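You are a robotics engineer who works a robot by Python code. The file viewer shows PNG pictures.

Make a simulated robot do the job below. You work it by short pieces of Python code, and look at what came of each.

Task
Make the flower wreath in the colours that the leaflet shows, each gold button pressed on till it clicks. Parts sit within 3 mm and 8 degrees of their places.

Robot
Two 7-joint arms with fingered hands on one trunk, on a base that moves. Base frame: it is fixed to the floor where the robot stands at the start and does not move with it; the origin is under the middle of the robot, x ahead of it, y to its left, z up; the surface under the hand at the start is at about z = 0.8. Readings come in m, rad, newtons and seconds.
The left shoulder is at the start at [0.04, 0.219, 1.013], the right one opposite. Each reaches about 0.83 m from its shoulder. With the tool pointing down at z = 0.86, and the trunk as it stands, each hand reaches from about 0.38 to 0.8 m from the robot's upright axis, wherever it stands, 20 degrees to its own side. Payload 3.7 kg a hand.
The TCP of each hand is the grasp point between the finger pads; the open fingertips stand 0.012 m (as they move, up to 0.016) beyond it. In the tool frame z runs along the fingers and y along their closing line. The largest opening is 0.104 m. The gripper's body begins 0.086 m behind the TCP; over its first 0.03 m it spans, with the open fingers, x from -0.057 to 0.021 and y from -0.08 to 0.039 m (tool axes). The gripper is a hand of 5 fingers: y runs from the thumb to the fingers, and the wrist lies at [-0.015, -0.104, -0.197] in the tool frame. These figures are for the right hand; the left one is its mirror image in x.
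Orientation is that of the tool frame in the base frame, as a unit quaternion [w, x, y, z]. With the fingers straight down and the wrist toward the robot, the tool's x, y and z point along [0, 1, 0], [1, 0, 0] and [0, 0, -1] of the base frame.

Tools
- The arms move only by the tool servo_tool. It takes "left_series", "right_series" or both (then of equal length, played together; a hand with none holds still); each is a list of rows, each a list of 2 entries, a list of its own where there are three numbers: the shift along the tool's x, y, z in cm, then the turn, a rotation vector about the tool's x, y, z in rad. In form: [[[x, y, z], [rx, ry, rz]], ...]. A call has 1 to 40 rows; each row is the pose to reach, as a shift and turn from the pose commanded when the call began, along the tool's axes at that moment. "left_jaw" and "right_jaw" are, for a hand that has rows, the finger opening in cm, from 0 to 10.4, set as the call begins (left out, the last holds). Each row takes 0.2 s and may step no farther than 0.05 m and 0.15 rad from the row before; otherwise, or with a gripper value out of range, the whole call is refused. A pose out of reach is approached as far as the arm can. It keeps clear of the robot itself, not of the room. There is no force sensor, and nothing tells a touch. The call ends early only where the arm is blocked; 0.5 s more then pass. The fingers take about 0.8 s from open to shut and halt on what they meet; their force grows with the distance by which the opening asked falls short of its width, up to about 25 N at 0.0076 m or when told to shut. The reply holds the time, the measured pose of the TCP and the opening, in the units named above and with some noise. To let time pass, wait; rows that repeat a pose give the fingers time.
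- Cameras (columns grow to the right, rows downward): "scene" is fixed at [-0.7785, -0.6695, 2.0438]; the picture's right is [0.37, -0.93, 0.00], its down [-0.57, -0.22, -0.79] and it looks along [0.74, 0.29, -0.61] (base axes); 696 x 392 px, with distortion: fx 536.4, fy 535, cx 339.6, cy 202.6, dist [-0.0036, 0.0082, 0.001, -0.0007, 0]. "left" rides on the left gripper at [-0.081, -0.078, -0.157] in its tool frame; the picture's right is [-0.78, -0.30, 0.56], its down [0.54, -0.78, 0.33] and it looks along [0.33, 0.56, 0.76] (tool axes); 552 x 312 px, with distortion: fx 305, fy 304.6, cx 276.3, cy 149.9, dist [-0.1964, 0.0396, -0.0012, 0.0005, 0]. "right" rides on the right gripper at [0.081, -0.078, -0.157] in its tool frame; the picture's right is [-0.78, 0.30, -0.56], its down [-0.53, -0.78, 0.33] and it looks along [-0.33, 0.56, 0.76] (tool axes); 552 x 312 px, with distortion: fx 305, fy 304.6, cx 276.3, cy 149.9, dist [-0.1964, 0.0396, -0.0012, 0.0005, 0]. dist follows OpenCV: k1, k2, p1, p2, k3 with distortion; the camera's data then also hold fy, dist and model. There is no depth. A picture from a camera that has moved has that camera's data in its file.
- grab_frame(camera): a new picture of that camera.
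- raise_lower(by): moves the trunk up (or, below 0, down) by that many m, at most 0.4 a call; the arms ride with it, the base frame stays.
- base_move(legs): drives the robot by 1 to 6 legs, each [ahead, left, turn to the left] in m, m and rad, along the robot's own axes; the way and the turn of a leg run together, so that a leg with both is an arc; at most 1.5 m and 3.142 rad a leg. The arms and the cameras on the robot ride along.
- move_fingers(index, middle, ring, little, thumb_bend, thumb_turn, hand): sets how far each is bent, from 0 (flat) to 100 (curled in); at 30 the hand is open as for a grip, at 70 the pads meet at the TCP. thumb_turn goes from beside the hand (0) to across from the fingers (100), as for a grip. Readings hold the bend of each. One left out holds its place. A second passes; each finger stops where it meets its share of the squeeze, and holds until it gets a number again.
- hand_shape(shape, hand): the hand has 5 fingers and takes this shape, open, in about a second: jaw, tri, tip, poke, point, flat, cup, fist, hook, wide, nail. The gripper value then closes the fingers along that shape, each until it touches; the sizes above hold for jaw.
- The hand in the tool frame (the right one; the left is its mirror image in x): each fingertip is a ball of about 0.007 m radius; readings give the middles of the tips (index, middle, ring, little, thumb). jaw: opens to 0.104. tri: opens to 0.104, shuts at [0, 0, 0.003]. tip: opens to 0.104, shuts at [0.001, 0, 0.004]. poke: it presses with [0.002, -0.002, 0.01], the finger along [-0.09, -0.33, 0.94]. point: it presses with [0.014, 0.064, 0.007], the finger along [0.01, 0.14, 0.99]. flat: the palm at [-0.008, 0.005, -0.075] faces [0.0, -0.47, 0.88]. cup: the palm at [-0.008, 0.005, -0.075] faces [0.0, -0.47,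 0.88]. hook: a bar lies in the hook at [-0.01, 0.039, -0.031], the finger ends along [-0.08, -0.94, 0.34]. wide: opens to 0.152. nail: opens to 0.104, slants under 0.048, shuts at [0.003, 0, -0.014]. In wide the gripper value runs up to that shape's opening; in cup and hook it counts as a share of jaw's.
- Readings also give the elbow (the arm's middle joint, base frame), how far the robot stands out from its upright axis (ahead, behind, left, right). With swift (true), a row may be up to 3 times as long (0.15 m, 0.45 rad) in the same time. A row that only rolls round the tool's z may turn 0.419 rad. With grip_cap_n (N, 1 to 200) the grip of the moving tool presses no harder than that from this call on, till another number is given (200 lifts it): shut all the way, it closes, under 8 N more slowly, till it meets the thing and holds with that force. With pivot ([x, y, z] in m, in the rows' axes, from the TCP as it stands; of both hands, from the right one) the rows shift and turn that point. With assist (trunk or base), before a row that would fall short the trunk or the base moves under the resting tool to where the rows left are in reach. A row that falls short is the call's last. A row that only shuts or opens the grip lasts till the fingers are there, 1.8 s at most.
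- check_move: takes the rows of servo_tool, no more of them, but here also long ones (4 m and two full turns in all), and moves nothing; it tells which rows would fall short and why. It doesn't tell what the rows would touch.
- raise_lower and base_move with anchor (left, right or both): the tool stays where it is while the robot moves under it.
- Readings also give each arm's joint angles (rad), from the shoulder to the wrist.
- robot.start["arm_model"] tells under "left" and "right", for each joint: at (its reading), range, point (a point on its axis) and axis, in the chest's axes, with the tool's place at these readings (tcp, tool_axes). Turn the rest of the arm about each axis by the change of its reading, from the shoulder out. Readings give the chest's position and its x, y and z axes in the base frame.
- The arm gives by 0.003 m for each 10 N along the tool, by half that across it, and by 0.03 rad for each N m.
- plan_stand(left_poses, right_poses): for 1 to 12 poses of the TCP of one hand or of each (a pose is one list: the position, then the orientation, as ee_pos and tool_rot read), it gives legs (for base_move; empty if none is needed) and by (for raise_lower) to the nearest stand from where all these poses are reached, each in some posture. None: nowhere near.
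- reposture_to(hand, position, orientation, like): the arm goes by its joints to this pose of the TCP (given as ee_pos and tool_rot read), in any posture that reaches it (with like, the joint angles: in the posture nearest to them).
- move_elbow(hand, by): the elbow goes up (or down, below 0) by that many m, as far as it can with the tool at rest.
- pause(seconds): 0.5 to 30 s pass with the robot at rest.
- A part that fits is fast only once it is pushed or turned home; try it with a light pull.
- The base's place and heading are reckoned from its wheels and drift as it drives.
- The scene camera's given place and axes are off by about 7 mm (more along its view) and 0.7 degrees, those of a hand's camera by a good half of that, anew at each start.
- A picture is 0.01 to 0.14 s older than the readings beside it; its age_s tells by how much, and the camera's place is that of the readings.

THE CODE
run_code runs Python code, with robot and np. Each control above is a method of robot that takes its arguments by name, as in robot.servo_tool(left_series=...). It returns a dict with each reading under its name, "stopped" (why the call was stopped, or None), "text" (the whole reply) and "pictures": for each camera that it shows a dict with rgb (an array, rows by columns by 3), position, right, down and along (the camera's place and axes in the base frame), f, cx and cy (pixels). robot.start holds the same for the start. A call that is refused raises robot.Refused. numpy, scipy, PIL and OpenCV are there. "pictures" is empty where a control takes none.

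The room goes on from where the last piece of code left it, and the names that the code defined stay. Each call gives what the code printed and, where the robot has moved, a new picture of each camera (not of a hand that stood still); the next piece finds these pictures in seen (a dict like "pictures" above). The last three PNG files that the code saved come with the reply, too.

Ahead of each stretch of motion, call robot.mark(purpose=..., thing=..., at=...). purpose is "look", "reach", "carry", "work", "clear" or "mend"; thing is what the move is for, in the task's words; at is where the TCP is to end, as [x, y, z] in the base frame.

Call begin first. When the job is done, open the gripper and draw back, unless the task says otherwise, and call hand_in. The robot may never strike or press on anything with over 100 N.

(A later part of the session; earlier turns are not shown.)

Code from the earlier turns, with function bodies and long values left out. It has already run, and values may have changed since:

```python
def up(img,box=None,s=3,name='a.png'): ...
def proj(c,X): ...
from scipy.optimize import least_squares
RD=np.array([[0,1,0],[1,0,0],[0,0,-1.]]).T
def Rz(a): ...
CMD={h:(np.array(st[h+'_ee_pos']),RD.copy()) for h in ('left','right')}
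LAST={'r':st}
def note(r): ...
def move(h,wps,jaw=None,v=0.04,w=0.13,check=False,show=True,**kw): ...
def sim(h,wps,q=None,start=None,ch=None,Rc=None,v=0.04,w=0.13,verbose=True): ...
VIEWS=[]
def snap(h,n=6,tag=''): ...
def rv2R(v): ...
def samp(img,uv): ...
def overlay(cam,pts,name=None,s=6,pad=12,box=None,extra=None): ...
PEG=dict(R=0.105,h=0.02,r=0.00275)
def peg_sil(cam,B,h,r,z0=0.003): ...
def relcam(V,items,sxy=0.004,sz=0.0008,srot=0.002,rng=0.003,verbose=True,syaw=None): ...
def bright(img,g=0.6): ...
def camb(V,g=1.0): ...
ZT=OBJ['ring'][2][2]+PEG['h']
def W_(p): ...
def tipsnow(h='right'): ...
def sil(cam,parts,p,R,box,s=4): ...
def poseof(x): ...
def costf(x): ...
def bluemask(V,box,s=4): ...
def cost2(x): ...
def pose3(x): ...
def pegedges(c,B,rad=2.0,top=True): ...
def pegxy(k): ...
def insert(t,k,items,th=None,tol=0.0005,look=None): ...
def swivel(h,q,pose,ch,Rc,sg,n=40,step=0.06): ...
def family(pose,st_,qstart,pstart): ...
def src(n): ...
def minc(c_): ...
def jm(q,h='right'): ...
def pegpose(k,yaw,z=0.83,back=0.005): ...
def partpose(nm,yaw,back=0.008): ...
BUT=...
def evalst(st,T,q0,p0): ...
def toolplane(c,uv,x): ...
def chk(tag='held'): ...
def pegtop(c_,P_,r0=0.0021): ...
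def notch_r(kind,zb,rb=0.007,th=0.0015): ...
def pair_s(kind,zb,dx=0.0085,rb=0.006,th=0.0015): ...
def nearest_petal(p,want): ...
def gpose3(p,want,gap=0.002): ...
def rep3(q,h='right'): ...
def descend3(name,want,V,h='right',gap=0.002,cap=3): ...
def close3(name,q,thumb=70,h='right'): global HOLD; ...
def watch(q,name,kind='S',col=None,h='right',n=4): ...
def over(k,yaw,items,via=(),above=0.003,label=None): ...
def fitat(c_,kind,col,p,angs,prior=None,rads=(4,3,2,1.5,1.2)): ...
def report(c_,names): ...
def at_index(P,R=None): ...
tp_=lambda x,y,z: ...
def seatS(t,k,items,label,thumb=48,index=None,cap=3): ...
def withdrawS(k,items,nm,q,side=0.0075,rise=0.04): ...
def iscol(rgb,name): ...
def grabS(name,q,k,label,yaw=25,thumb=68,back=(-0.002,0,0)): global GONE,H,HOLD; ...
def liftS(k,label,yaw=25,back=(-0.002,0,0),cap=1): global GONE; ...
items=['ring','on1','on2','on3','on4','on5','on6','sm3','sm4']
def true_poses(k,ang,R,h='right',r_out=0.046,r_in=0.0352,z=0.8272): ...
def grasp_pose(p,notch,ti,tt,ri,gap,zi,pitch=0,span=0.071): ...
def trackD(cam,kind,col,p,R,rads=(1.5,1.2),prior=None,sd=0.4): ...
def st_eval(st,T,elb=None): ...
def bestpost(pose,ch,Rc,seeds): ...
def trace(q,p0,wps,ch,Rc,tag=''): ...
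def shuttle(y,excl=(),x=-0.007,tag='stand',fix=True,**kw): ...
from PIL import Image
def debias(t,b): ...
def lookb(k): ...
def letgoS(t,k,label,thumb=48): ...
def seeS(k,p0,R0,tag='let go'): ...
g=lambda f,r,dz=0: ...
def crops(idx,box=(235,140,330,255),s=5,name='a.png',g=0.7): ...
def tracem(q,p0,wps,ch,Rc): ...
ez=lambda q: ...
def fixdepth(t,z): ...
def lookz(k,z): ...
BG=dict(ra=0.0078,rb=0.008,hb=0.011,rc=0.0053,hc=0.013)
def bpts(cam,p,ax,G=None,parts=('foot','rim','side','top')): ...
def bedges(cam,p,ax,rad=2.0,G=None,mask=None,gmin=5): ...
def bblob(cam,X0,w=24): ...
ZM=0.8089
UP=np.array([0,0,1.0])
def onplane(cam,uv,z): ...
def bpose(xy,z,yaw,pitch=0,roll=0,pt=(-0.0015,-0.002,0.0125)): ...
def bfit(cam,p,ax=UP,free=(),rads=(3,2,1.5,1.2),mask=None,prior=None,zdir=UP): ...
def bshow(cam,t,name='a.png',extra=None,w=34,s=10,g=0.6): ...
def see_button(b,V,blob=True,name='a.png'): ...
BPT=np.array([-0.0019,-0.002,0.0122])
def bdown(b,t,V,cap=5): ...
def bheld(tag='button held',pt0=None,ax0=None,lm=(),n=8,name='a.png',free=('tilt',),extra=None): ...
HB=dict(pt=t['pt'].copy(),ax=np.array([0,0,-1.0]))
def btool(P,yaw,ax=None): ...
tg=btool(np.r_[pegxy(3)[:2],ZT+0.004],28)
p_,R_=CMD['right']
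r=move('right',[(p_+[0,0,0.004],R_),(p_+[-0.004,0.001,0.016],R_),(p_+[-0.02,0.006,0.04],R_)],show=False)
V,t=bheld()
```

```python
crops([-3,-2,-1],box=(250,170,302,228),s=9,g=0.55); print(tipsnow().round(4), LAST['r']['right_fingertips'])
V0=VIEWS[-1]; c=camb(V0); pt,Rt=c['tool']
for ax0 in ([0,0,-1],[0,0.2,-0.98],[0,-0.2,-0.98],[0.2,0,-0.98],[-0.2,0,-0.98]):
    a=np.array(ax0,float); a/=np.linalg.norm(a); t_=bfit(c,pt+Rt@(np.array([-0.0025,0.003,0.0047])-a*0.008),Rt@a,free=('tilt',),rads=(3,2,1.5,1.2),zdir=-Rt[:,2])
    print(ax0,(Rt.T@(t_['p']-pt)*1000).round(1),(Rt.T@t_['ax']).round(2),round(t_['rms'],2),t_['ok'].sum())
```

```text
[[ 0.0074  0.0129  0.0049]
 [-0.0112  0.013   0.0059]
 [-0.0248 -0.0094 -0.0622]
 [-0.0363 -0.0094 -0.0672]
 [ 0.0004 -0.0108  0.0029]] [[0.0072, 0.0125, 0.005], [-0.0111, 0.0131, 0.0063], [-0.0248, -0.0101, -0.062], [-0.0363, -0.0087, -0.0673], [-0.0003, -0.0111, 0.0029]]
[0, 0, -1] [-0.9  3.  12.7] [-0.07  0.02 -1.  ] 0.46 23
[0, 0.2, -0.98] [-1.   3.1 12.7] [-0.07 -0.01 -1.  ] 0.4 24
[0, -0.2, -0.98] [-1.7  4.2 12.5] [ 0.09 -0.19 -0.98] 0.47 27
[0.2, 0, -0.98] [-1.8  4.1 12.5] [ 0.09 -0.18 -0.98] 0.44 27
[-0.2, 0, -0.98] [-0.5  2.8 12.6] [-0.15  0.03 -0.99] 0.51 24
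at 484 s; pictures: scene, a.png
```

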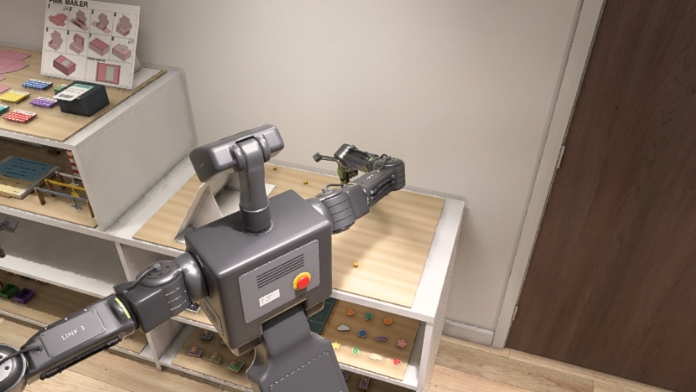

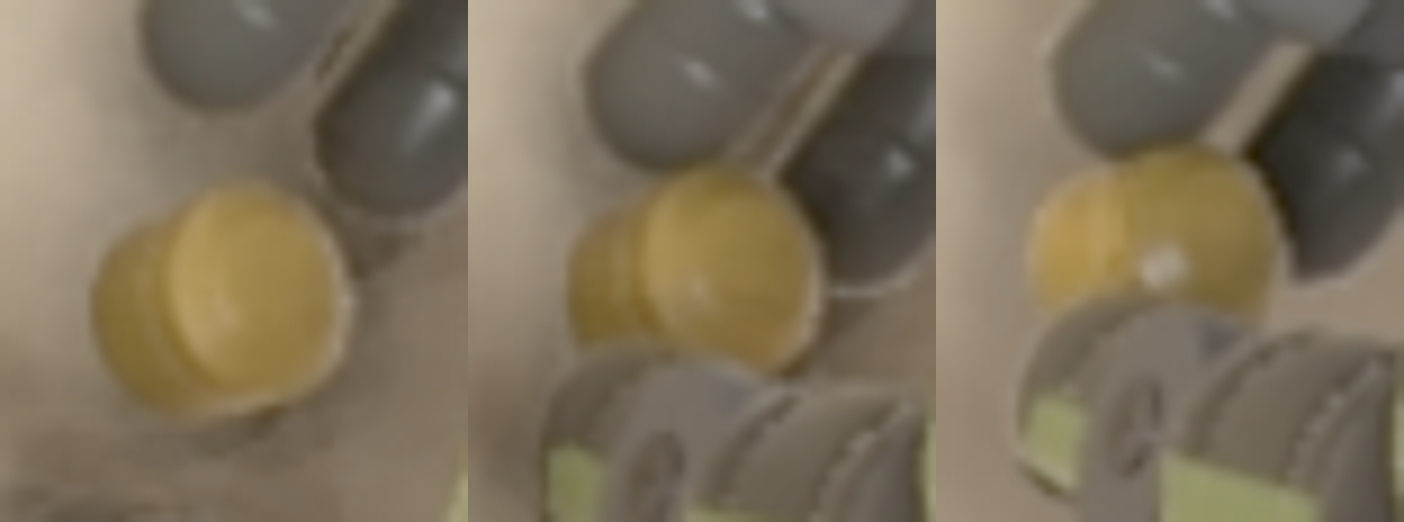

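```python
def bedges(cam,p,ax,rad=2.0,G=None,mask=None,gmin=4):
    X,T,K=bpts(cam,p,ax,G); u=proj(cam,X); t=proj(cam,X+T*1e-4)-u; t/=np.linalg.norm(t,axis=1)[:,None]; n=np.c_[-t[:,1],t[:,0]]
    G_=G or BG; ctr=np.where((K==1)[:,None]|(K==2)[:,None],proj(cam,p+np.array(ax)*G_['hb']),proj(cam,p+np.array(ax)*0.003)); n*=np.sign(((u-ctr)*n).sum(1))[:,None]
    s=np.arange(-rad-3,rad+3.01,0.25); Pp=samp(cam['rgb'],u[:,None]+n[:,None]*s[None,:,None])
    ok=np.zeros(len(X),bool); off=np.zeros(len(X)); Pc=np.clip(Pp,1,255)
    sat=(Pc[...,0]-Pc[...,2])/Pc.max(-1); gold=(sat>0.5)&(Pc[...,1]/Pc[...,0]>0.6)&(Pc[...,1]/Pc[...,0]<0.95)
    m=len(s)//2; good=(K==1)&gold[:,m-10]&gold[:,m+14]
    con=(Pc[good,m-10].sum(1)/Pc[good,m+14].sum(1)).mean() if good.sum()>2 else 1.0   # top against side
    for i in range(len(X)):
        if not(3<u[i,0]<548 and 3<u[i,1]<308) or (K[i]==1 and con<1.15): continue
        g=np.zeros(len(s)); dv=Pp[i,4:]-Pp[i,:-4]; g[2:-2]=np.maximum(-dv.sum(1)/1.73,0) if K[i]==1 else np.linalg.norm(dv,axis=1)
        cand=[k for k in range(12,len(s)-12) if g[k]>=g[k-1] and g[k]>g[k+1] and g[k]>gmin and gold[i,k-7] and (gold[i,k+7] if K[i]==1 else not gold[i,k+9])]
        if not cand: continue
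        k=max(cand,key=lambda k:g[k]); d=0.5*(g[k-1]-g[k+1])/(g[k-1]-2*g[k]+g[k+1]-1e-9); off[i]=s[k]+0.25*d; ok[i]=True
    e=u+n*off[:,None]
    if mask is not None: ok&=mask(e,n,K)
    return ok,e,n,K,X
def bheld(tag='button held',lm=(),n=8,name='a.png',extra=None,sig=0.06,V=None):
    """the held button, with its depth in the tool fixed and its tilt held near the last one"""
    if V is None:
        V=snap('right',n,tag); V['tips']=tipsnow()[[0,1,4]]
        if len(lm): relcam(V,lm)
    c=camb(V); pt,Rt=c['tool']; tp=V.get('tips',tipsnow()[[0,1,4]]); a0=Rt@HB['ax']; th=proj(c,pt+Rt@tp[2])
    mask=lambda e,n_,K:np.linalg.norm(e-th,axis=1)>17.5
    t=bfit(c,pt+Rt@HB['pt'],a0,free=('tilt',),rads=(3,2,1.5,1.2),zdir=-Rt[:,2],mask=mask,prior=lambda p,a:(a-a0)/sig*0.3)
    if t is None: print('button lost'); up(bright(V['rgb'],0.7),(200,130,350,280),6,name); return V,None
    t['pt']=Rt.T@(t['p']-pt); t['axt']=Rt.T@t['ax']; t['tool']=(pt,Rt); d=tp-t['pt']; hz=d@t['axt']; rr=np.linalg.norm(d-hz[:,None]*t['axt'],axis=1)
    print('  in tool',(t['pt']*1000).round(2),'axis',t['axt'].round(3),'world',t['ax'][:2].round(3),'rms',round(t['rms'],2),t['ok'].sum(),'| tips r',(rr*1000).round(1),'h',(hz*1000).round(1),V['r']['right_bend'],'t',V['r']['time_s'])
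    if name: bshow(c,t,name,extra=extra(c) if extra else None)
    return V,t
HB.update(pt=np.array([-0.0015,0.003,0.0134]),ax=np.array([-0.02,0.04,-1.0])/np.linalg.norm([-0.02,0.04,-1.0]))
V,t=bheld(V=VIEWS[-1]); HB.update(pt=t['pt'],ax=t['axt'])
def bpeg(k,**kw):
    V,t=bheld('button at %d'%k,lm=[n for n in items if n not in kw.pop('skip',())],extra=lambda c:peg_sil(c,pegxy(k),PEG['h'],0.003)[0],**kw)
    if t is not None: t['o']=t['p']-pegxy(k); print('  foot-peg',(t['o']*1000).round(2),'shift in hand',((t['pt']-HB['pt'])*1000).round(2))
    return V,t
tg=btool(np.r_[pegxy(3)[:2],ZT+0.005],28); p_,R_=CMD['right']
W=[(np.array([0.70,-0.045,0.89]),R_,0.045),(tg[0]+[0.04,-0.02,0.025],tg[1],0.045),(tg[0]+[0,0,0.008],tg[1],0.02),(tg[0],tg[1],0.008)]
qq,e,w=sim('right',W+[(tg[0]-[0,0,0.015],tg[1])])
if e<0.002 and w['leaf']>0.015: r=move('right',W); V,t=bpeg(3)
```

```text
in tool [-1.49  3.81 13.38] axis [-0.013 -0.085 -0.996] world [-0.08  -0.035] rms 0.45 20 | tips r [13.3 13.7 13.8] h [ 7.6  6.8 11.7] [64.0, 64.0, 100.0, 100.0, 68.0, 100.0] t 483.8
right err 0.0 {'leaf': 0.105, 'wall': 0.102, 'box': 0.49, 'body': 0.147, 'table': 0.131, 'cam': 0.059} q [ 0.93  0.77 -1.4   2.01  0.49 -1.61  1.74] elbow [ 0.471 -0.212  1.077]
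t 487.0 stopped None base [-0.0123, -0.1863, 1.016] chest [-0.0166, -0.1867, 1.219]
  right [0.37735155 0.08211977 0.8569    ] err mm [-1.   0.1 -0.1] rot err [-0.002 -0.002 -0.002] w 0.0101 elbow [0.4722, -0.2112, 1.0829] q [0.956, 0.778, -1.391, 2.039, 0.52, -1.648, 1.74]
  landmarks [('ring', 47), ('on1', 31), ('on2', 67), ('on3', 45), ('on4', 37), ('on5', 33), ('sm3', 69), ('sm4', 90), ('sm1', 47), ('sm2', 113), ('sm5', 33)] rms 0.27 d [ 0.7 -0.5  0.  -1.4 -1.6 -0.8]
  in tool [-0.1   2.56 13.37] axis [-0.04  -0.09  -0.995] world [ 0.006 -0.023] rms 0.58 10 | tips r [13.7 14.7 11.8] h [ 7.4  6.9 11.7] [64.0, 64.0, 100.0, 100.0, 68.0, 100.0] t 487.0
  foot-peg [-1.33  0.48 25.23] shift in hand [ 1.39 -1.25 -0.01]
at 487 s; pictures: scene, right, a.png
```

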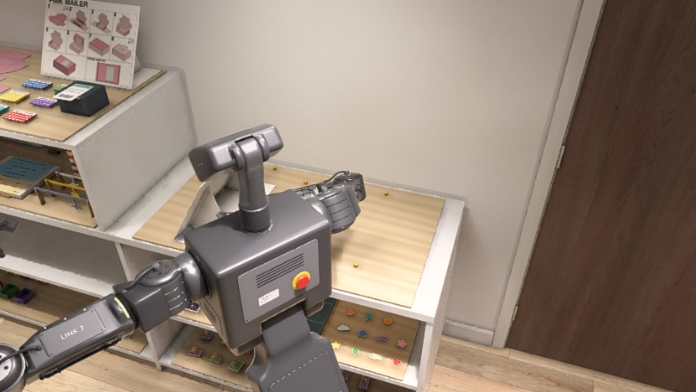

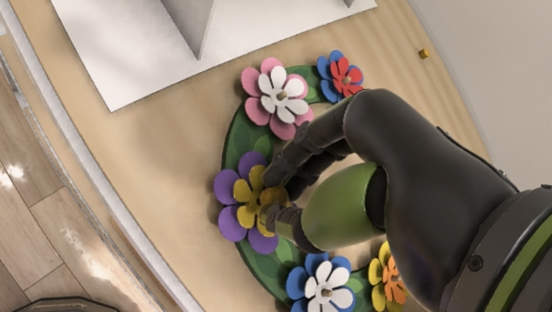

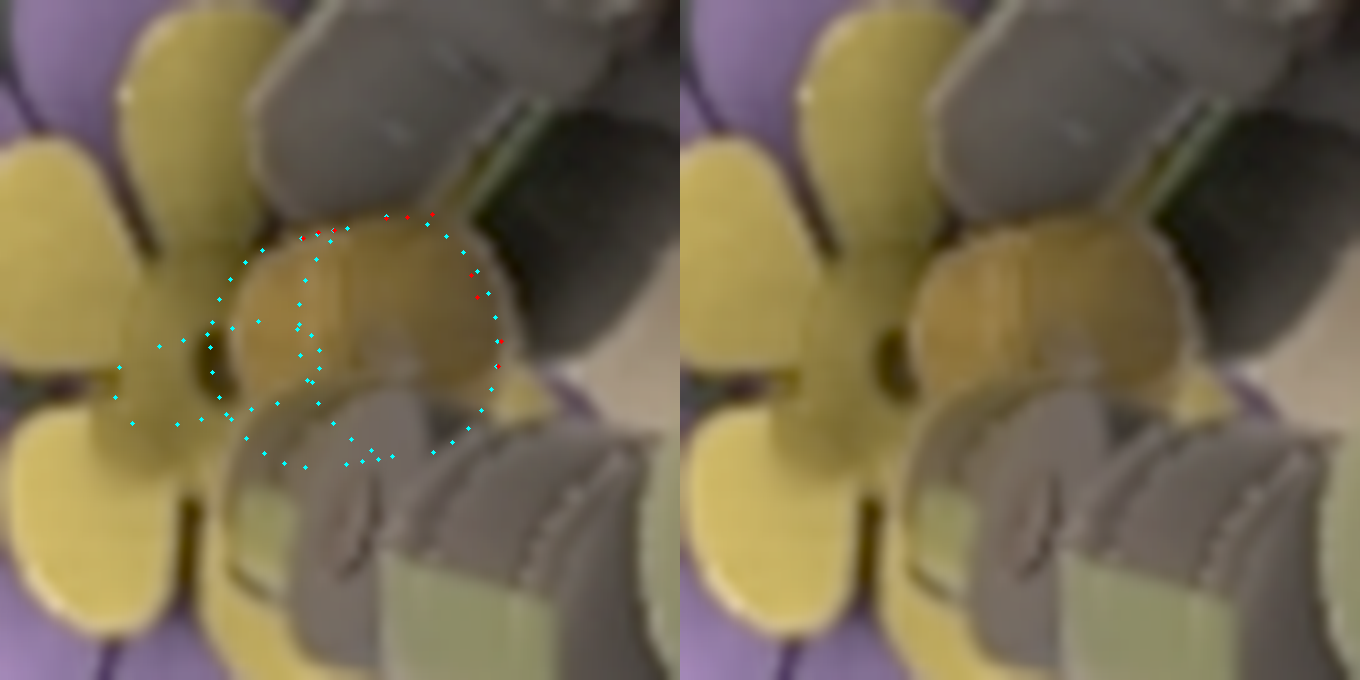

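```python
def bedges2(cam,p,ax,rad=1.5,mask=None,gmin=4):
    X,T,K=bpts(cam,p,ax); u=proj(cam,X); t=proj(cam,X+T*1e-4)-u; t/=np.linalg.norm(t,axis=1)[:,None]; n=np.c_[-t[:,1],t[:,0]]
    ctr=np.where((K==1)[:,None]|(K==2)[:,None],proj(cam,p+np.array(ax)*BG['hb']),proj(cam,p+np.array(ax)*0.003)); n*=np.sign(((u-ctr)*n).sum(1))[:,None]
    s=np.arange(-rad-3,rad+3.01,0.25); Pp=sum(samp(cam['rgb'],u[:,None]+t[:,None]*d+n[:,None]*s[None,:,None]) for d in(-0.7,0,0.7))/3
    ok=np.zeros(len(X),bool); off=np.zeros(len(X))
    for i in range(len(X)):
        if K[i]==1: continue
        g=np.zeros(len(s)); g[2:-2]=np.linalg.norm(Pp[i,4:]-Pp[i,:-4],axis=1)
        cand=[k for k in range(12,len(s)-12) if g[k]>=g[k-1] and g[k]>g[k+1] and g[k]>gmin]
        if not cand: continue
        k=max(cand,key=lambda k:g[k]); d=0.5*(g[k-1]-g[k+1])/(g[k-1]-2*g[k]+g[k+1]-1e-9); off[i]=s[k]+0.25*d; ok[i]=True
    e=u+n*off[:,None]
    if mask is not None: ok&=mask(e,n,K)
    return ok,e,n,K,X
bedges1=bedges
def refit(i,ax0,pt0,sig=0.3,ymax=None,ed=bedges2):
    global bedges
    v=VIEWS[i]; c=camb(v); pt,Rt=c['tool']; a0=Rt@(np.array(ax0)/np.linalg.norm(ax0)); bedges=ed
    t=bfit(c,pt+Rt@np.array(pt0),a0,free=('tilt',),rads=(2,1.5,1.2,1.0),zdir=-Rt[:,2],mask=(lambda e,n,K:e[:,1]<ymax+0.12*(e[:,0]-270)) if ymax else None,prior=lambda p,a:(a-a0)/sig*0.3); bedges=bedges1
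    t['pt']=Rt.T@(t['p']-pt); t['axt']=Rt.T@t['ax']; print(i,(t['pt']*1000).round(2),t['axt'].round(3),round(t['rms'],2),t['ok'].sum())
    cc=dict(c); cc['rgb']=bright(c['rgb'],0.55); return t,overlay(cc,bpts(c,t['p'],t['ax'])[0],None,14,box=(254,178,296,218),extra=t['e'][t['ok']])
n_=len(VIEWS); ims=[]
for i,ym,p0 in ((n_-4,None,(-0.0027,-0.0003,0.0127)),(n_-4,205,(-0.0027,-0.0003,0.0127)),(n_-3,205,(-0.0027,0.0009,0.0127)),(n_-2,201,(-0.0015,0.003,0.0134)),(n_-2,201,(-0.0015,0.0042,0.0134)),(n_-1,201,(-0.0015,0.0035,0.0134))):
    t_,im=refit(i,(0,0,-1),p0,ymax=ym); ims.append(im)
Image.fromarray(np.vstack([np.hstack(ims[:3]),np.hstack(ims[3:])])).save('a.png')
```

```text
347 [-2.59 -0.52 12.69] [-0.023  0.035 -0.999] 0.28 34
347 [-2.44 -0.6  12.68] [-0.054  0.056 -0.997] 0.25 19
348 [-2.68  1.58 12.69] [ 0.028 -0.041 -0.999] 0.35 20
349 [-1.34  3.67 13.37] [-0.078 -0.045 -0.996] 0.19 19
349 [-1.86  3.85 13.34] [ 0.113 -0.031 -0.993] 0.42 21
350 [-1.24  3.82 13.35] [-0.086 -0.073 -0.994] 0.4 20
at 487 s; pictures: a.png
```

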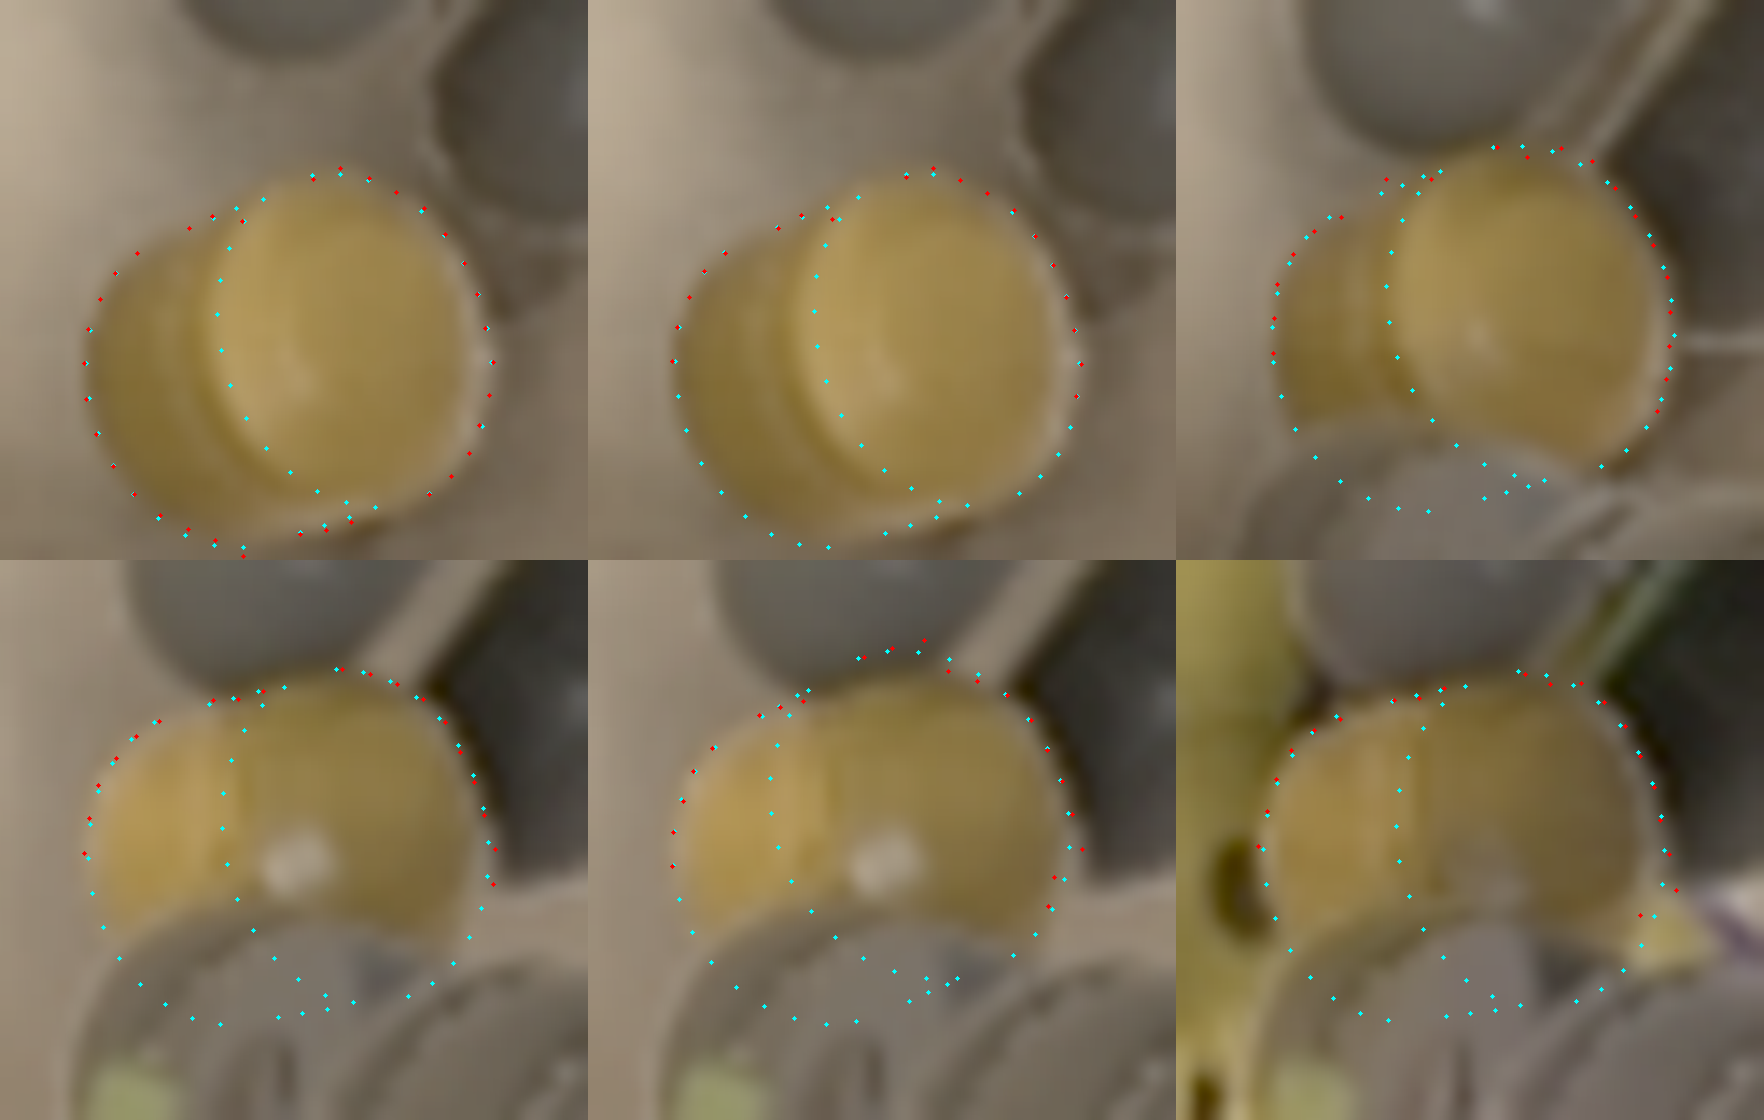

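```python
def bedges3(cam,p,ax,rad=1.5,mask=None,gmin=4):
    X,T,K=bpts(cam,p,ax); u=proj(cam,X); t=proj(cam,X+T*1e-4)-u; t/=np.linalg.norm(t,axis=1)[:,None]; n=np.c_[-t[:,1],t[:,0]]
    ctr=np.where((K==1)[:,None]|(K==2)[:,None],proj(cam,p+np.array(ax)*BG['hb']),proj(cam,p+np.array(ax)*0.003)); n*=np.sign(((u-ctr)*n).sum(1))[:,None]
    s=np.arange(-rad-3,rad+3.01,0.25); Pp=sum(samp(cam['rgb'],u[:,None]+t[:,None]*d+n[:,None]*s[None,:,None]) for d in(-0.7,0,0.7))/3
    ok=np.zeros(len(X),bool); off=np.zeros(len(X)); m=len(s)//2; vis=mask(u,n,K) if mask is not None else np.ones(len(X),bool); good=(K==1)&vis
    con=(Pp[good,m-12].sum(1)/Pp[good,m+14].sum(1)).mean() if good.sum()>2 else 1.0
    for i in range(len(X)):
        if K[i]==1 and abs(np.log(con))<0.12: continue
        g=np.zeros(len(s)); dv=Pp[i,4:]-Pp[i,:-4]; g[2:-2]=np.maximum(-np.sign(con-1)*dv.sum(1)/1.73,0) if K[i]==1 else np.linalg.norm(dv,axis=1)
        cand=[k for k in range(12,len(s)-12) if g[k]>=g[k-1] and g[k]>g[k+1] and g[k]>gmin]
        if not cand: continue
        k=max(cand,key=lambda k:g[k]); d=0.5*(g[k-1]-g[k+1])/(g[k-1]-2*g[k]+g[k+1]-1e-9); off[i]=s[k]+0.25*d; ok[i]=True
    e=u+n*off[:,None]
    if mask is not None: ok&=mask(e,n,K)
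    return ok,e,n,K,X
ims=[]
for i,ym,p0,a0 in ((n_-4,None,(-0.0027,-0.0003,0.0127),(0,0,-1)),(n_-4,205,(-0.0027,-0.0003,0.0127),(0,0,-1)),(n_-3,205,(-0.0027,0.0009,0.0127),(0,0,-1)),(n_-2,201,(-0.001,0.0035,0.0134),(-0.14,0,-1)),(n_-2,201,(-0.001,0.0035,0.0134),(-0.08,-0.05,-1)),(n_-1,201,(-0.001,0.0035,0.0134),(-0.14,0,-1))):
    t_,im=refit(i,a0,p0,ymax=ym,ed=bedges3); ims.append(im)
Image.fromarray(np.vstack([np.hstack(ims[:3]),np.hstack(ims[3:])])).save('a.png'); print(tipsnow()[[0,1,4]].round(4))
```

```text
347 [-2.7  -0.34 12.7 ] [-0.001 -0.002 -1.   ] 0.26 45
347 [-2.67 -0.26 12.7 ] [-0.002 -0.005 -1.   ] 0.24 25
348 [-2.59  1.1  12.7 ] [ 0.002  0.012 -1.   ] 0.37 27
349 [-1.28  3.73 13.42] [-0.103 -0.056 -0.993] 0.21 19
349 [-1.31  3.53 13.41] [-0.086 -0.007 -0.996] 0.23 22
350 [-1.13  3.78 13.4 ] [-0.123 -0.058 -0.991] 0.28 19
[[ 0.0074  0.0131  0.0047]
 [-0.0104  0.0127  0.006 ]
 [ 0.0005 -0.0102  0.0028]]
at 487 s; pictures: scene, a.png
```

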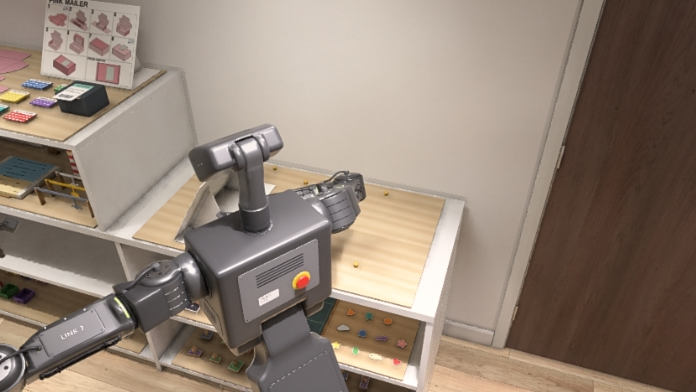

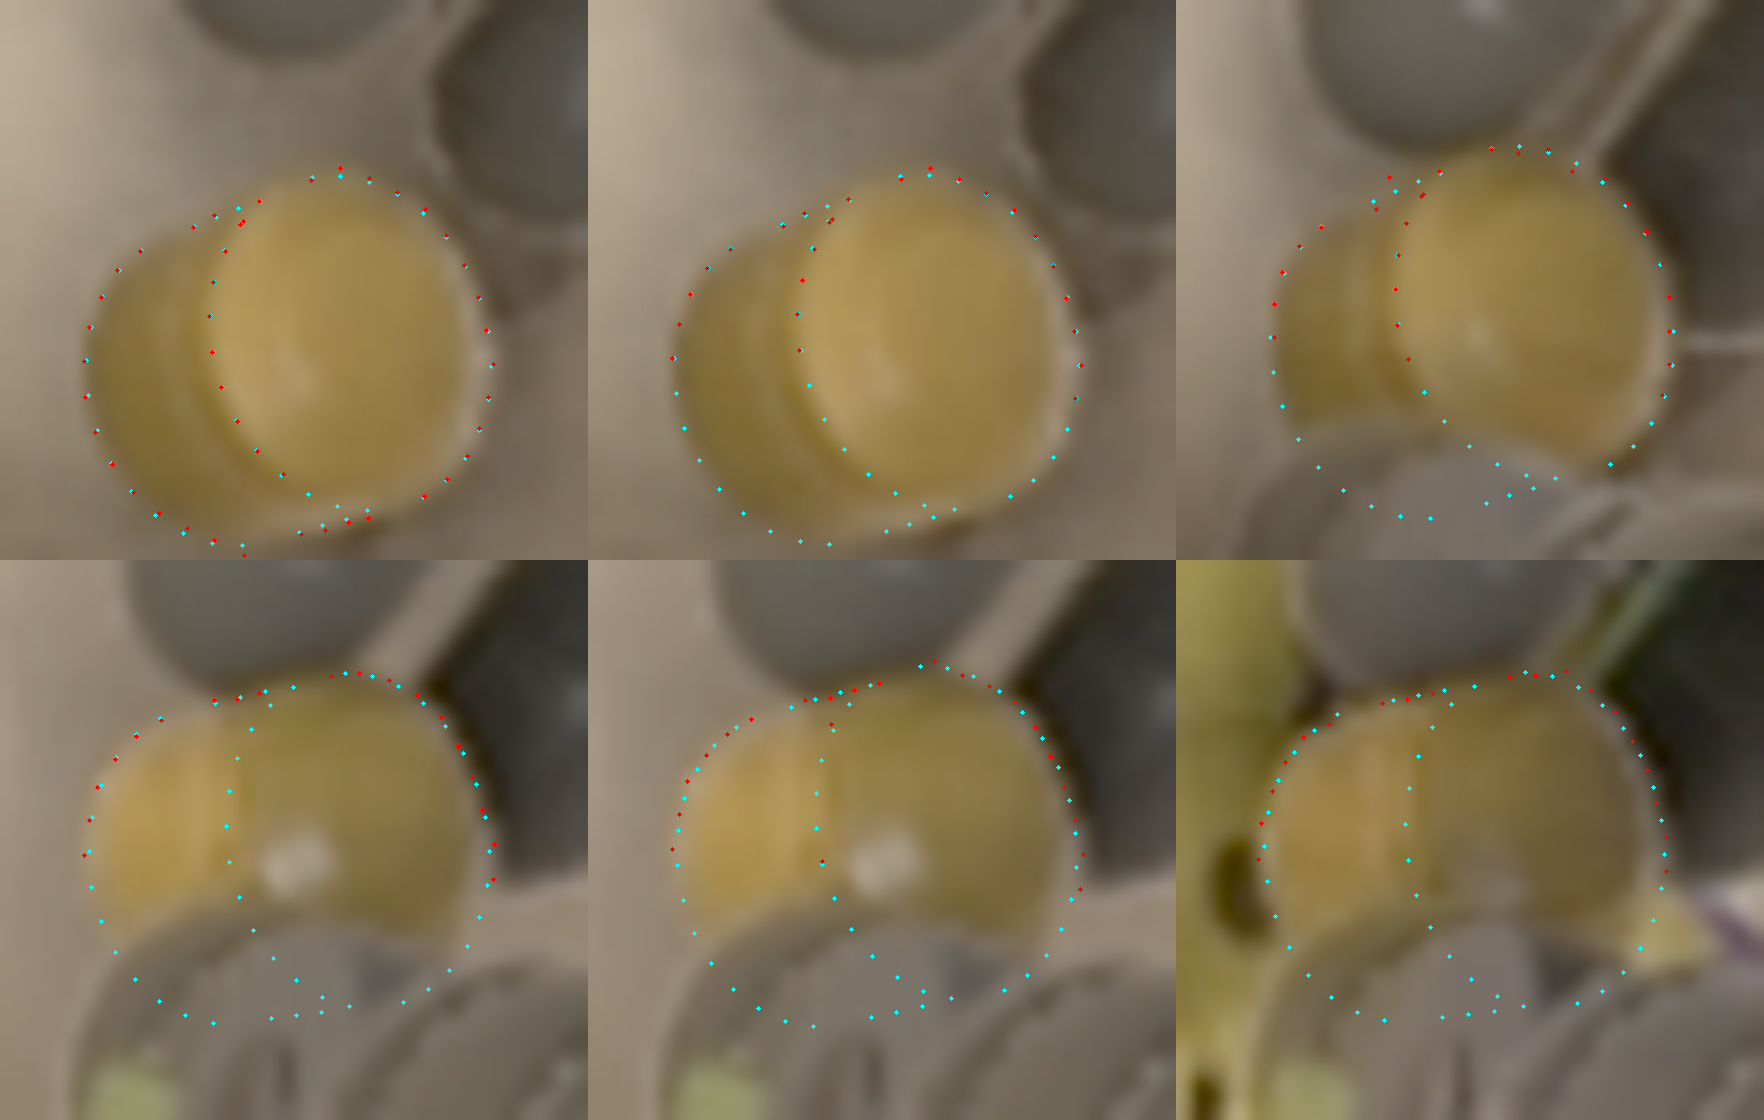

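```python
c=camb(VIEWS[-1]); pt,Rt=c['tool']; print(proj(c,pt+Rt@tipsnow()[4]))
THO=proj(c,pt+Rt@np.array([0.0004,-0.0105,0.0028]))[1]-201.5; print(THO)
def bheld(tag='button held',lm=(),n=10,name='a.png',extra=None,sig=0.1,V=None,rads=(2,1.5,1.2,1.0)):
    """the held button, with its depth in the tool fixed and its tilt held near the last one"""
    global bedges
    if V is None:
        V=snap('right',n,tag); V['tips']=tipsnow()[[0,1,4]]
        if len(lm): relcam(V,lm)
    c=camb(V); pt,Rt=c['tool']; tp=V.get('tips',tipsnow()[[0,1,4]]); a0=Rt@HB['ax']; ym=proj(c,pt+Rt@tp[2])[1]-THO
    mask=lambda e,n_,K:e[:,1]<ym+0.12*(e[:,0]-270); bedges=bedges3
    t=bfit(c,pt+Rt@HB['pt'],a0,free=('tilt',),rads=rads,zdir=-Rt[:,2],mask=mask,prior=lambda p,a:(a-a0)/sig*0.3); bedges=bedges1
    if t is None: print('button lost'); up(bright(V['rgb'],0.7),(200,130,350,280),6,name); return V,None
    t['pt']=Rt.T@(t['p']-pt); t['axt']=Rt.T@t['ax']; t['tool']=(pt,Rt); d=tp-t['pt']; hz=d@t['axt']; rr=np.linalg.norm(d-hz[:,None]*t['axt'],axis=1)
    print('  in tool',(t['pt']*1000).round(2),'axis',t['axt'].round(3),'world',t['ax'][:2].round(3),'rms',round(t['rms'],2),t['ok'].sum(),'| tips r',(rr*1000).round(1),'h',(hz*1000).round(1),V['r']['right_bend'],'t',V['r']['time_s'])
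    if name: bshow(c,t,name,extra=extra(c) if extra else None)
    return V,t
def bpeg(k,**kw):
    V,t=bheld('button at %d'%k,lm=items,extra=lambda c:peg_sil(c,pegxy(k),PEG['h'],0.003)[0],**kw)
    if t is not None:
        pt,Rt=t['tool']; t['o']=t['p']-pegxy(k); t['or']=pt+Rt@HB['pt']-pegxy(k)
        print('  foot-peg',(t['o']*1000).round(2),'rigid',(t['or']*1000).round(2),'tool-CMD',((pt-CMD['right'][0])*1000).round(2))
    return V,t
nv=lambda a:np.array(a,float)/np.linalg.norm(a)
HB.update(pt=np.array([-0.0010,0.0035,0.0130]),ax=nv([-0.105,-0.03,-1]))
e_=pt-CMD['right'][0]; tg=btool(np.r_[pegxy(3)[:2],ZT+0.0012],28)
r=move('right',[(tg[0]-e_+[0,0,0.0015],tg[1]),(tg[0]-e_,tg[1])],show=False); V,t=bpeg(3)
```

```text
[269.38672314 213.09996926]
12.133601172952467
  landmarks [('ring', 50), ('on1', 31), ('on2', 65), ('on3', 44), ('on4', 34), ('on5', 24), ('sm3', 63), ('sm4', 81), ('sm1', 42), ('sm2', 106), ('sm5', 56)] rms 0.29 d [ 1.1  0.1 -0.3  1.3 -1.4 -0.5]
  in tool [-0.97  3.52 12.98] axis [-0.094 -0.082 -0.992] world [-0.052 -0.019] rms 0.29 21 | tips r [13.  13.7 13.5] h [ 6.7  7.5 10.9] [64.0, 64.0, 100.0, 100.0, 68.0, 100.0] t 487.9
  foot-peg [-0.03  0.76 22.5 ] rigid [-0.04  0.72 22.48] tool-CMD [0.34 0.55 0.22]
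at 488 s; pictures: scene, right, a.png
```

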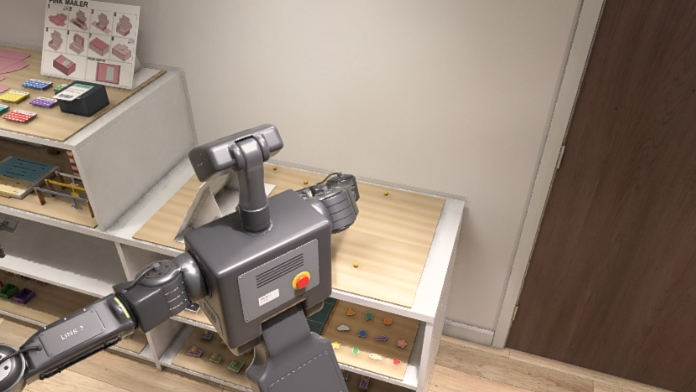

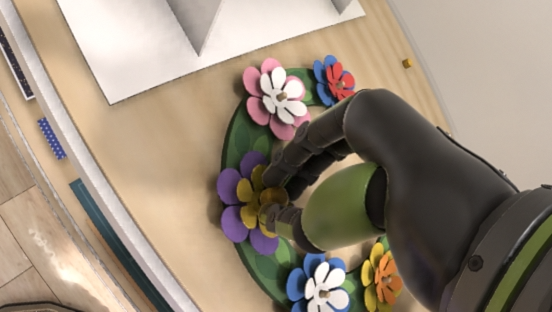

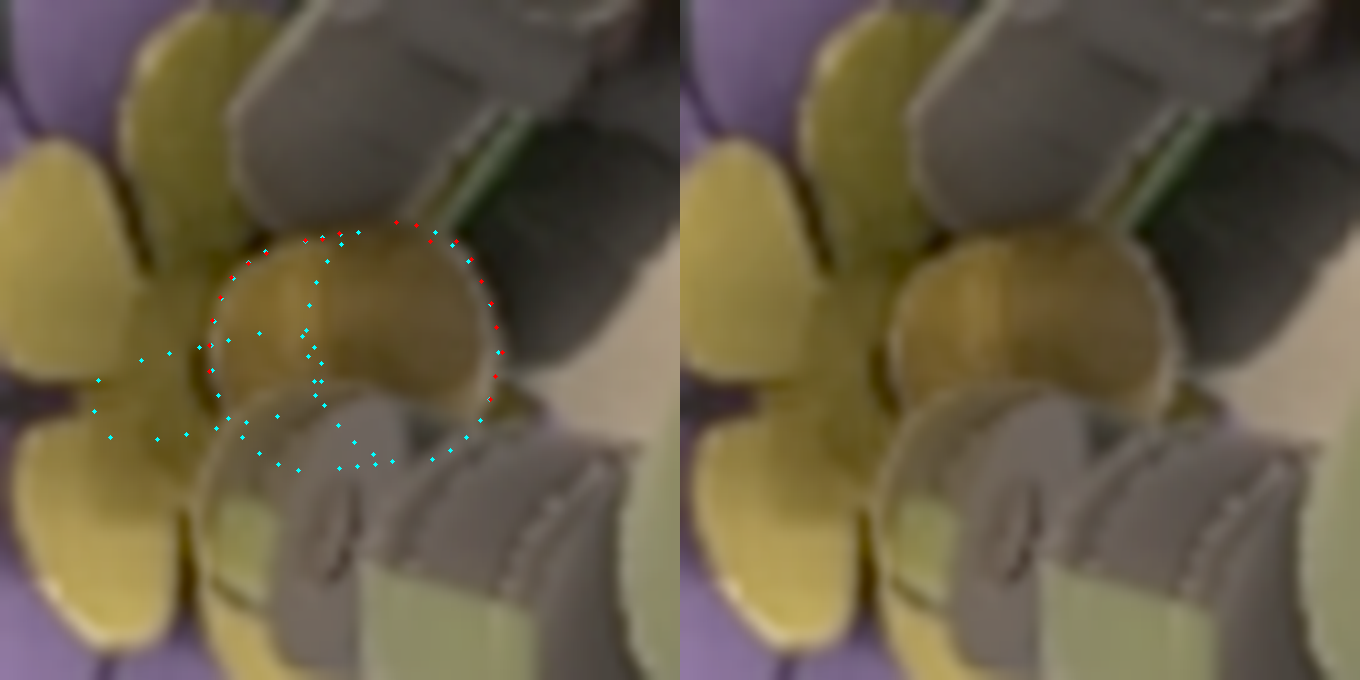

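```python
p,R=CMD['right']; c_=np.array([0.0001,-0.00055])
r=move('right',[(p+np.r_[c_,-0.0014],R),(p+np.r_[c_,-0.0043],R)],show=False); V,t=bpeg(3); print(V['tips'].round(4))
```

```text
landmarks [('ring', 47), ('on1', 31), ('on2', 62), ('on3', 44), ('on4', 35), ('on5', 21), ('sm3', 55), ('sm4', 79), ('sm1', 42), ('sm2', 107), ('sm5', 47)] rms 0.31 d [ 0.3 -0.4 -0.2  2.6 -1.3 -1.2]
  in tool [-1.12  3.67 13.  ] axis [-0.11  -0.002 -0.994] world [0.027 0.005] rms 0.35 19 | tips r [13.5 12.8 14.4] h [ 7.9  8.  10.2] [64.0, 64.0, 100.0, 100.0, 68.0, 100.0] t 488.7
  foot-peg [ 0.13  0.41 18.17] rigid [-0.08  0.44 18.16] tool-CMD [0.2  0.83 0.2 ]
[[ 0.0071  0.0135  0.0041]
 [-0.0107  0.013   0.006 ]
 [ 0.0004 -0.0105  0.0026]]
at 489 s; pictures: scene, right, a.png
```

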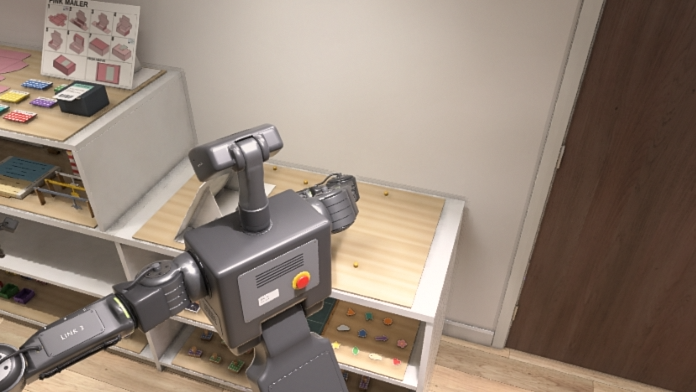

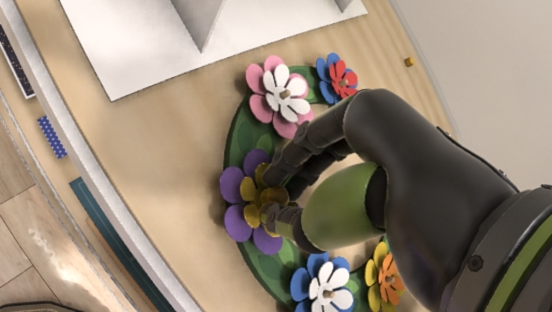

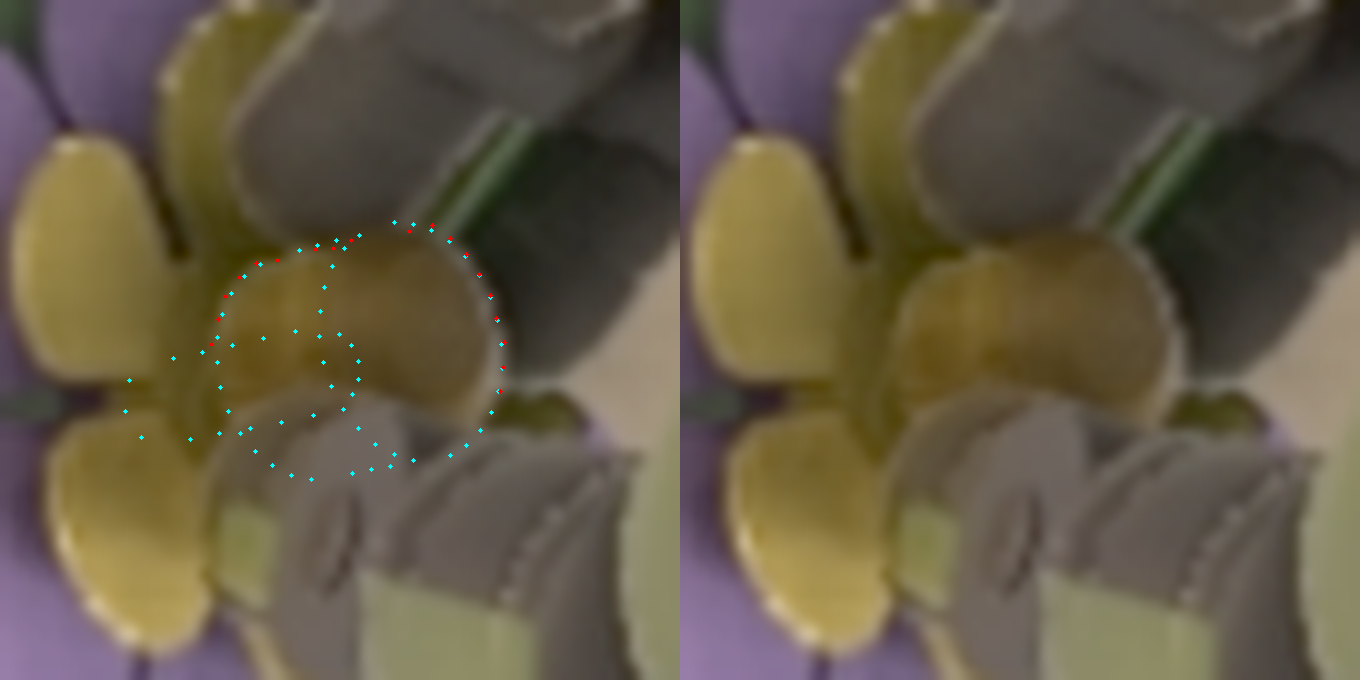

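```python
p,R=CMD['right']; robot.mark(purpose='work',thing='gold button',at=(p+[0,0,-0.006]).tolist())
r=move('right',[(p+[0,-0.0002,-0.0036],R)],show=False); V,t=bpeg(3); print(V['tips'].round(4)); crops([-3,-2,-1],box=(240,160,310,235),s=7,name='b.png',g=0.55)
```

```text
landmarks [('ring', 41), ('on1', 31), ('on2', 63), ('on3', 44), ('on4', 33), ('on5', 23), ('sm3', 42), ('sm4', 78), ('sm1', 41), ('sm2', 106), ('sm5', 40)] rms 0.31 d [-0.2  0.   0.3  1.6 -1.2 -0.2]
  in tool [-1.24  4.14 12.94] axis [-0.13  -0.103 -0.986] world [-0.054 -0.063] rms 0.27 20 | tips r [13.  12.9 13. ] h [ 5.7  7.2 11.5] [64.0, 64.0, 100.0, 100.0, 68.0, 100.0] t 489.2
  foot-peg [ 0.22  0.72 15.71] rigid [-0.45  0.63 15.64] tool-CMD [-0.19  1.19  1.27]
[[ 0.0073  0.0124  0.0052]
 [-0.0111  0.0128  0.0061]
 [-0.0005 -0.0098  0.0026]]
at 489 s; pictures: scene, a.png, b.png
```

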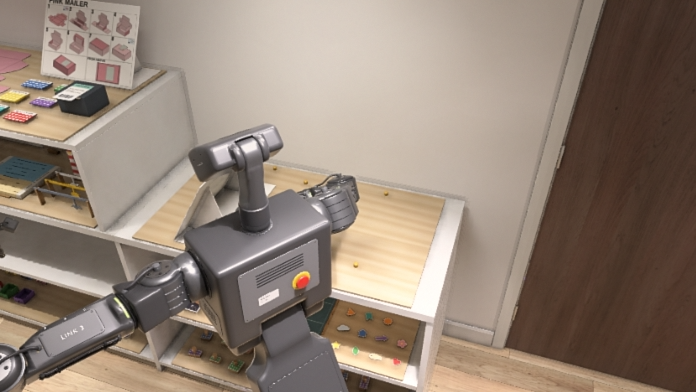

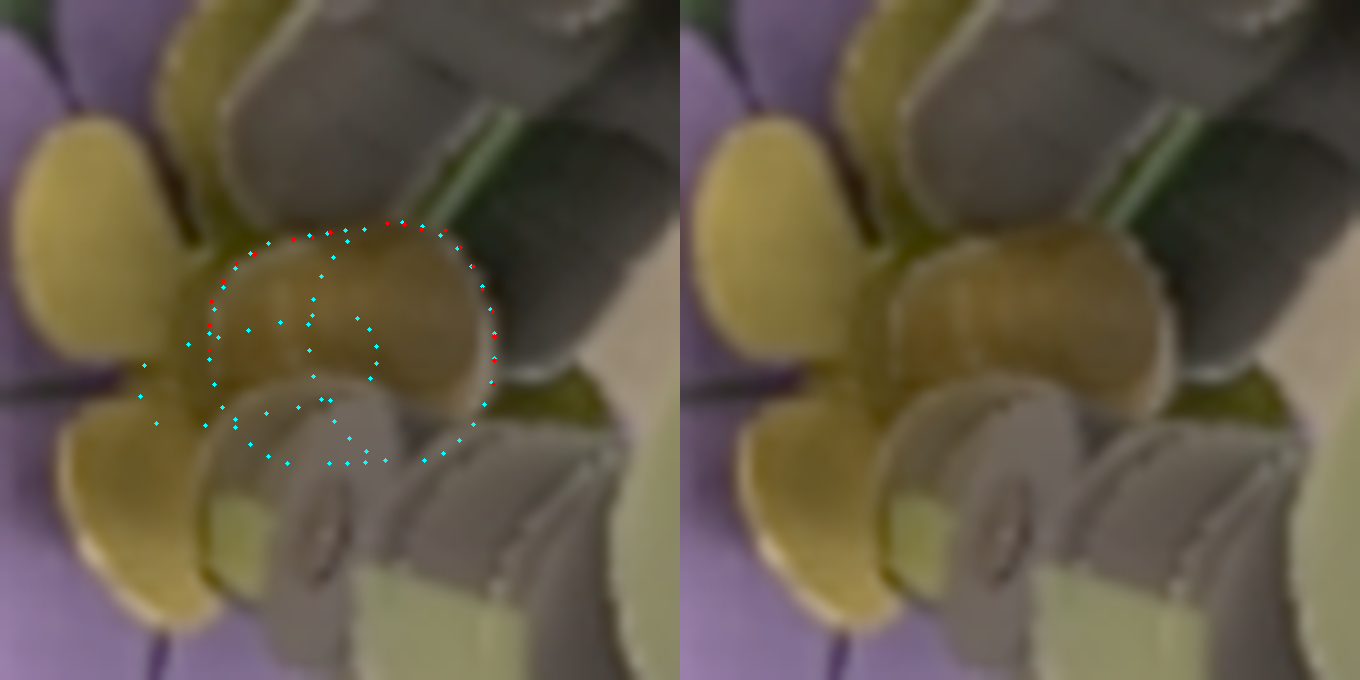

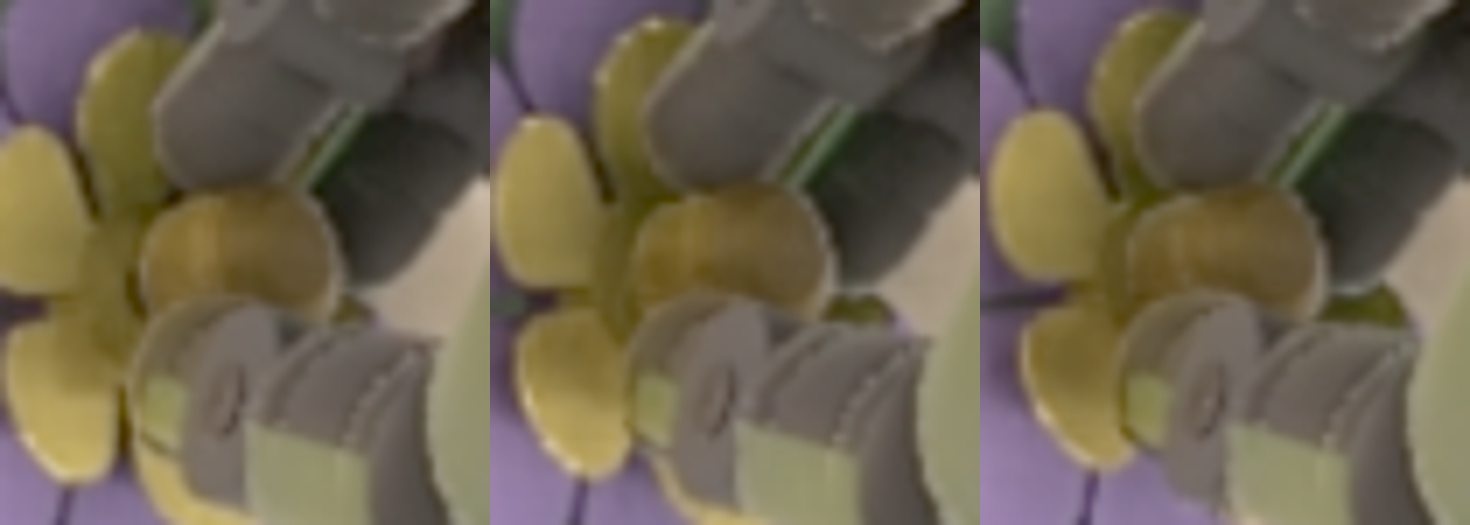

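```python
p,R=CMD['right']
r=move('right',[(p+[0,0,0.0014],R)],show=False)
r=note(robot.move_fingers(hand='right',index=60,middle=60,thumb_bend=58)); print(r['right_bend'],r['right_fingertips'])
def bon(k,tag='button on peg',z0=0.0155,name='a.png',n=10,V=None,ym=None):
    """height of a button's foot above the ring, taking it as upright on the peg"""
    global bedges
    if V is None: V=snap('right',n,tag); V['tips']=tipsnow()[[0,1,4]]; relcam(V,items,verbose=False)
    c=camb(V); pt,Rt=c['tool']; tp=V['tips']@Rt.T+pt; us=proj(c,tp); P=pegxy(k); best=None
    mask=lambda e,n_,K:(np.linalg.norm(e-us[2],axis=1)>14.5)&(np.linalg.norm(e-us[0],axis=1)>12)&(np.linalg.norm(e-us[1],axis=1)>11.5)&~((e[:,0]>us[2][0])&(e[:,1]>us[2][1]-14))
    for zz in z0+np.array([-0.003,-0.0015,0,0.0015,0.003]):
        bedges=bedges3; t=bfit(c,P+[0,0,zz],UP,free=('z',),rads=(1.6,1.2,1.0),mask=mask,prior=lambda p,a:(p[:2]-P[:2])/0.0001*0.3); bedges=bedges1
        if t is not None and (best is None or t['ok'].sum()/(0.2+t['rms'])>best['ok'].sum()/(0.2+best['rms'])): best=t
    t=best
    if t is None: print('not seen'); up(bright(V['rgb'],0.6),(200,130,350,280),6,name); return V,None
    t['tool']=(pt,Rt); t['o']=t['p']-P; print('  button on',k,(t['o']*1000).round(2),'rms',round(t['rms'],2),t['ok'].sum(),'tips rel',((tp-P)*1000).round(1).tolist(),'tool-CMD',((pt-V['cmd'][0])*1000).round(1))
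    if name: bshow(c,t,name)
    return V,t
V,t=bon(3)
```

```text
[60.0, 60.0, 100.0, 100.0, 58.0, 100.0] [[0.0062, 0.0195, 0.0044], [-0.0114, 0.0193, 0.0058], [-0.0248, -0.0101, -0.062], [-0.0363, -0.0087, -0.0673], [-0.0021, -0.0243, 0.0032]]
  button on 3 [ 0.1   0.75 14.97] rms 0.46 39 tips rel [[10.0, 15.2, 23.0], [18.9, -1.8, 24.0], [-24.2, -12.6, 26.9]] tool-CMD [0.4 0.6 0.5]
at 492 s; pictures: scene, right, a.png
```

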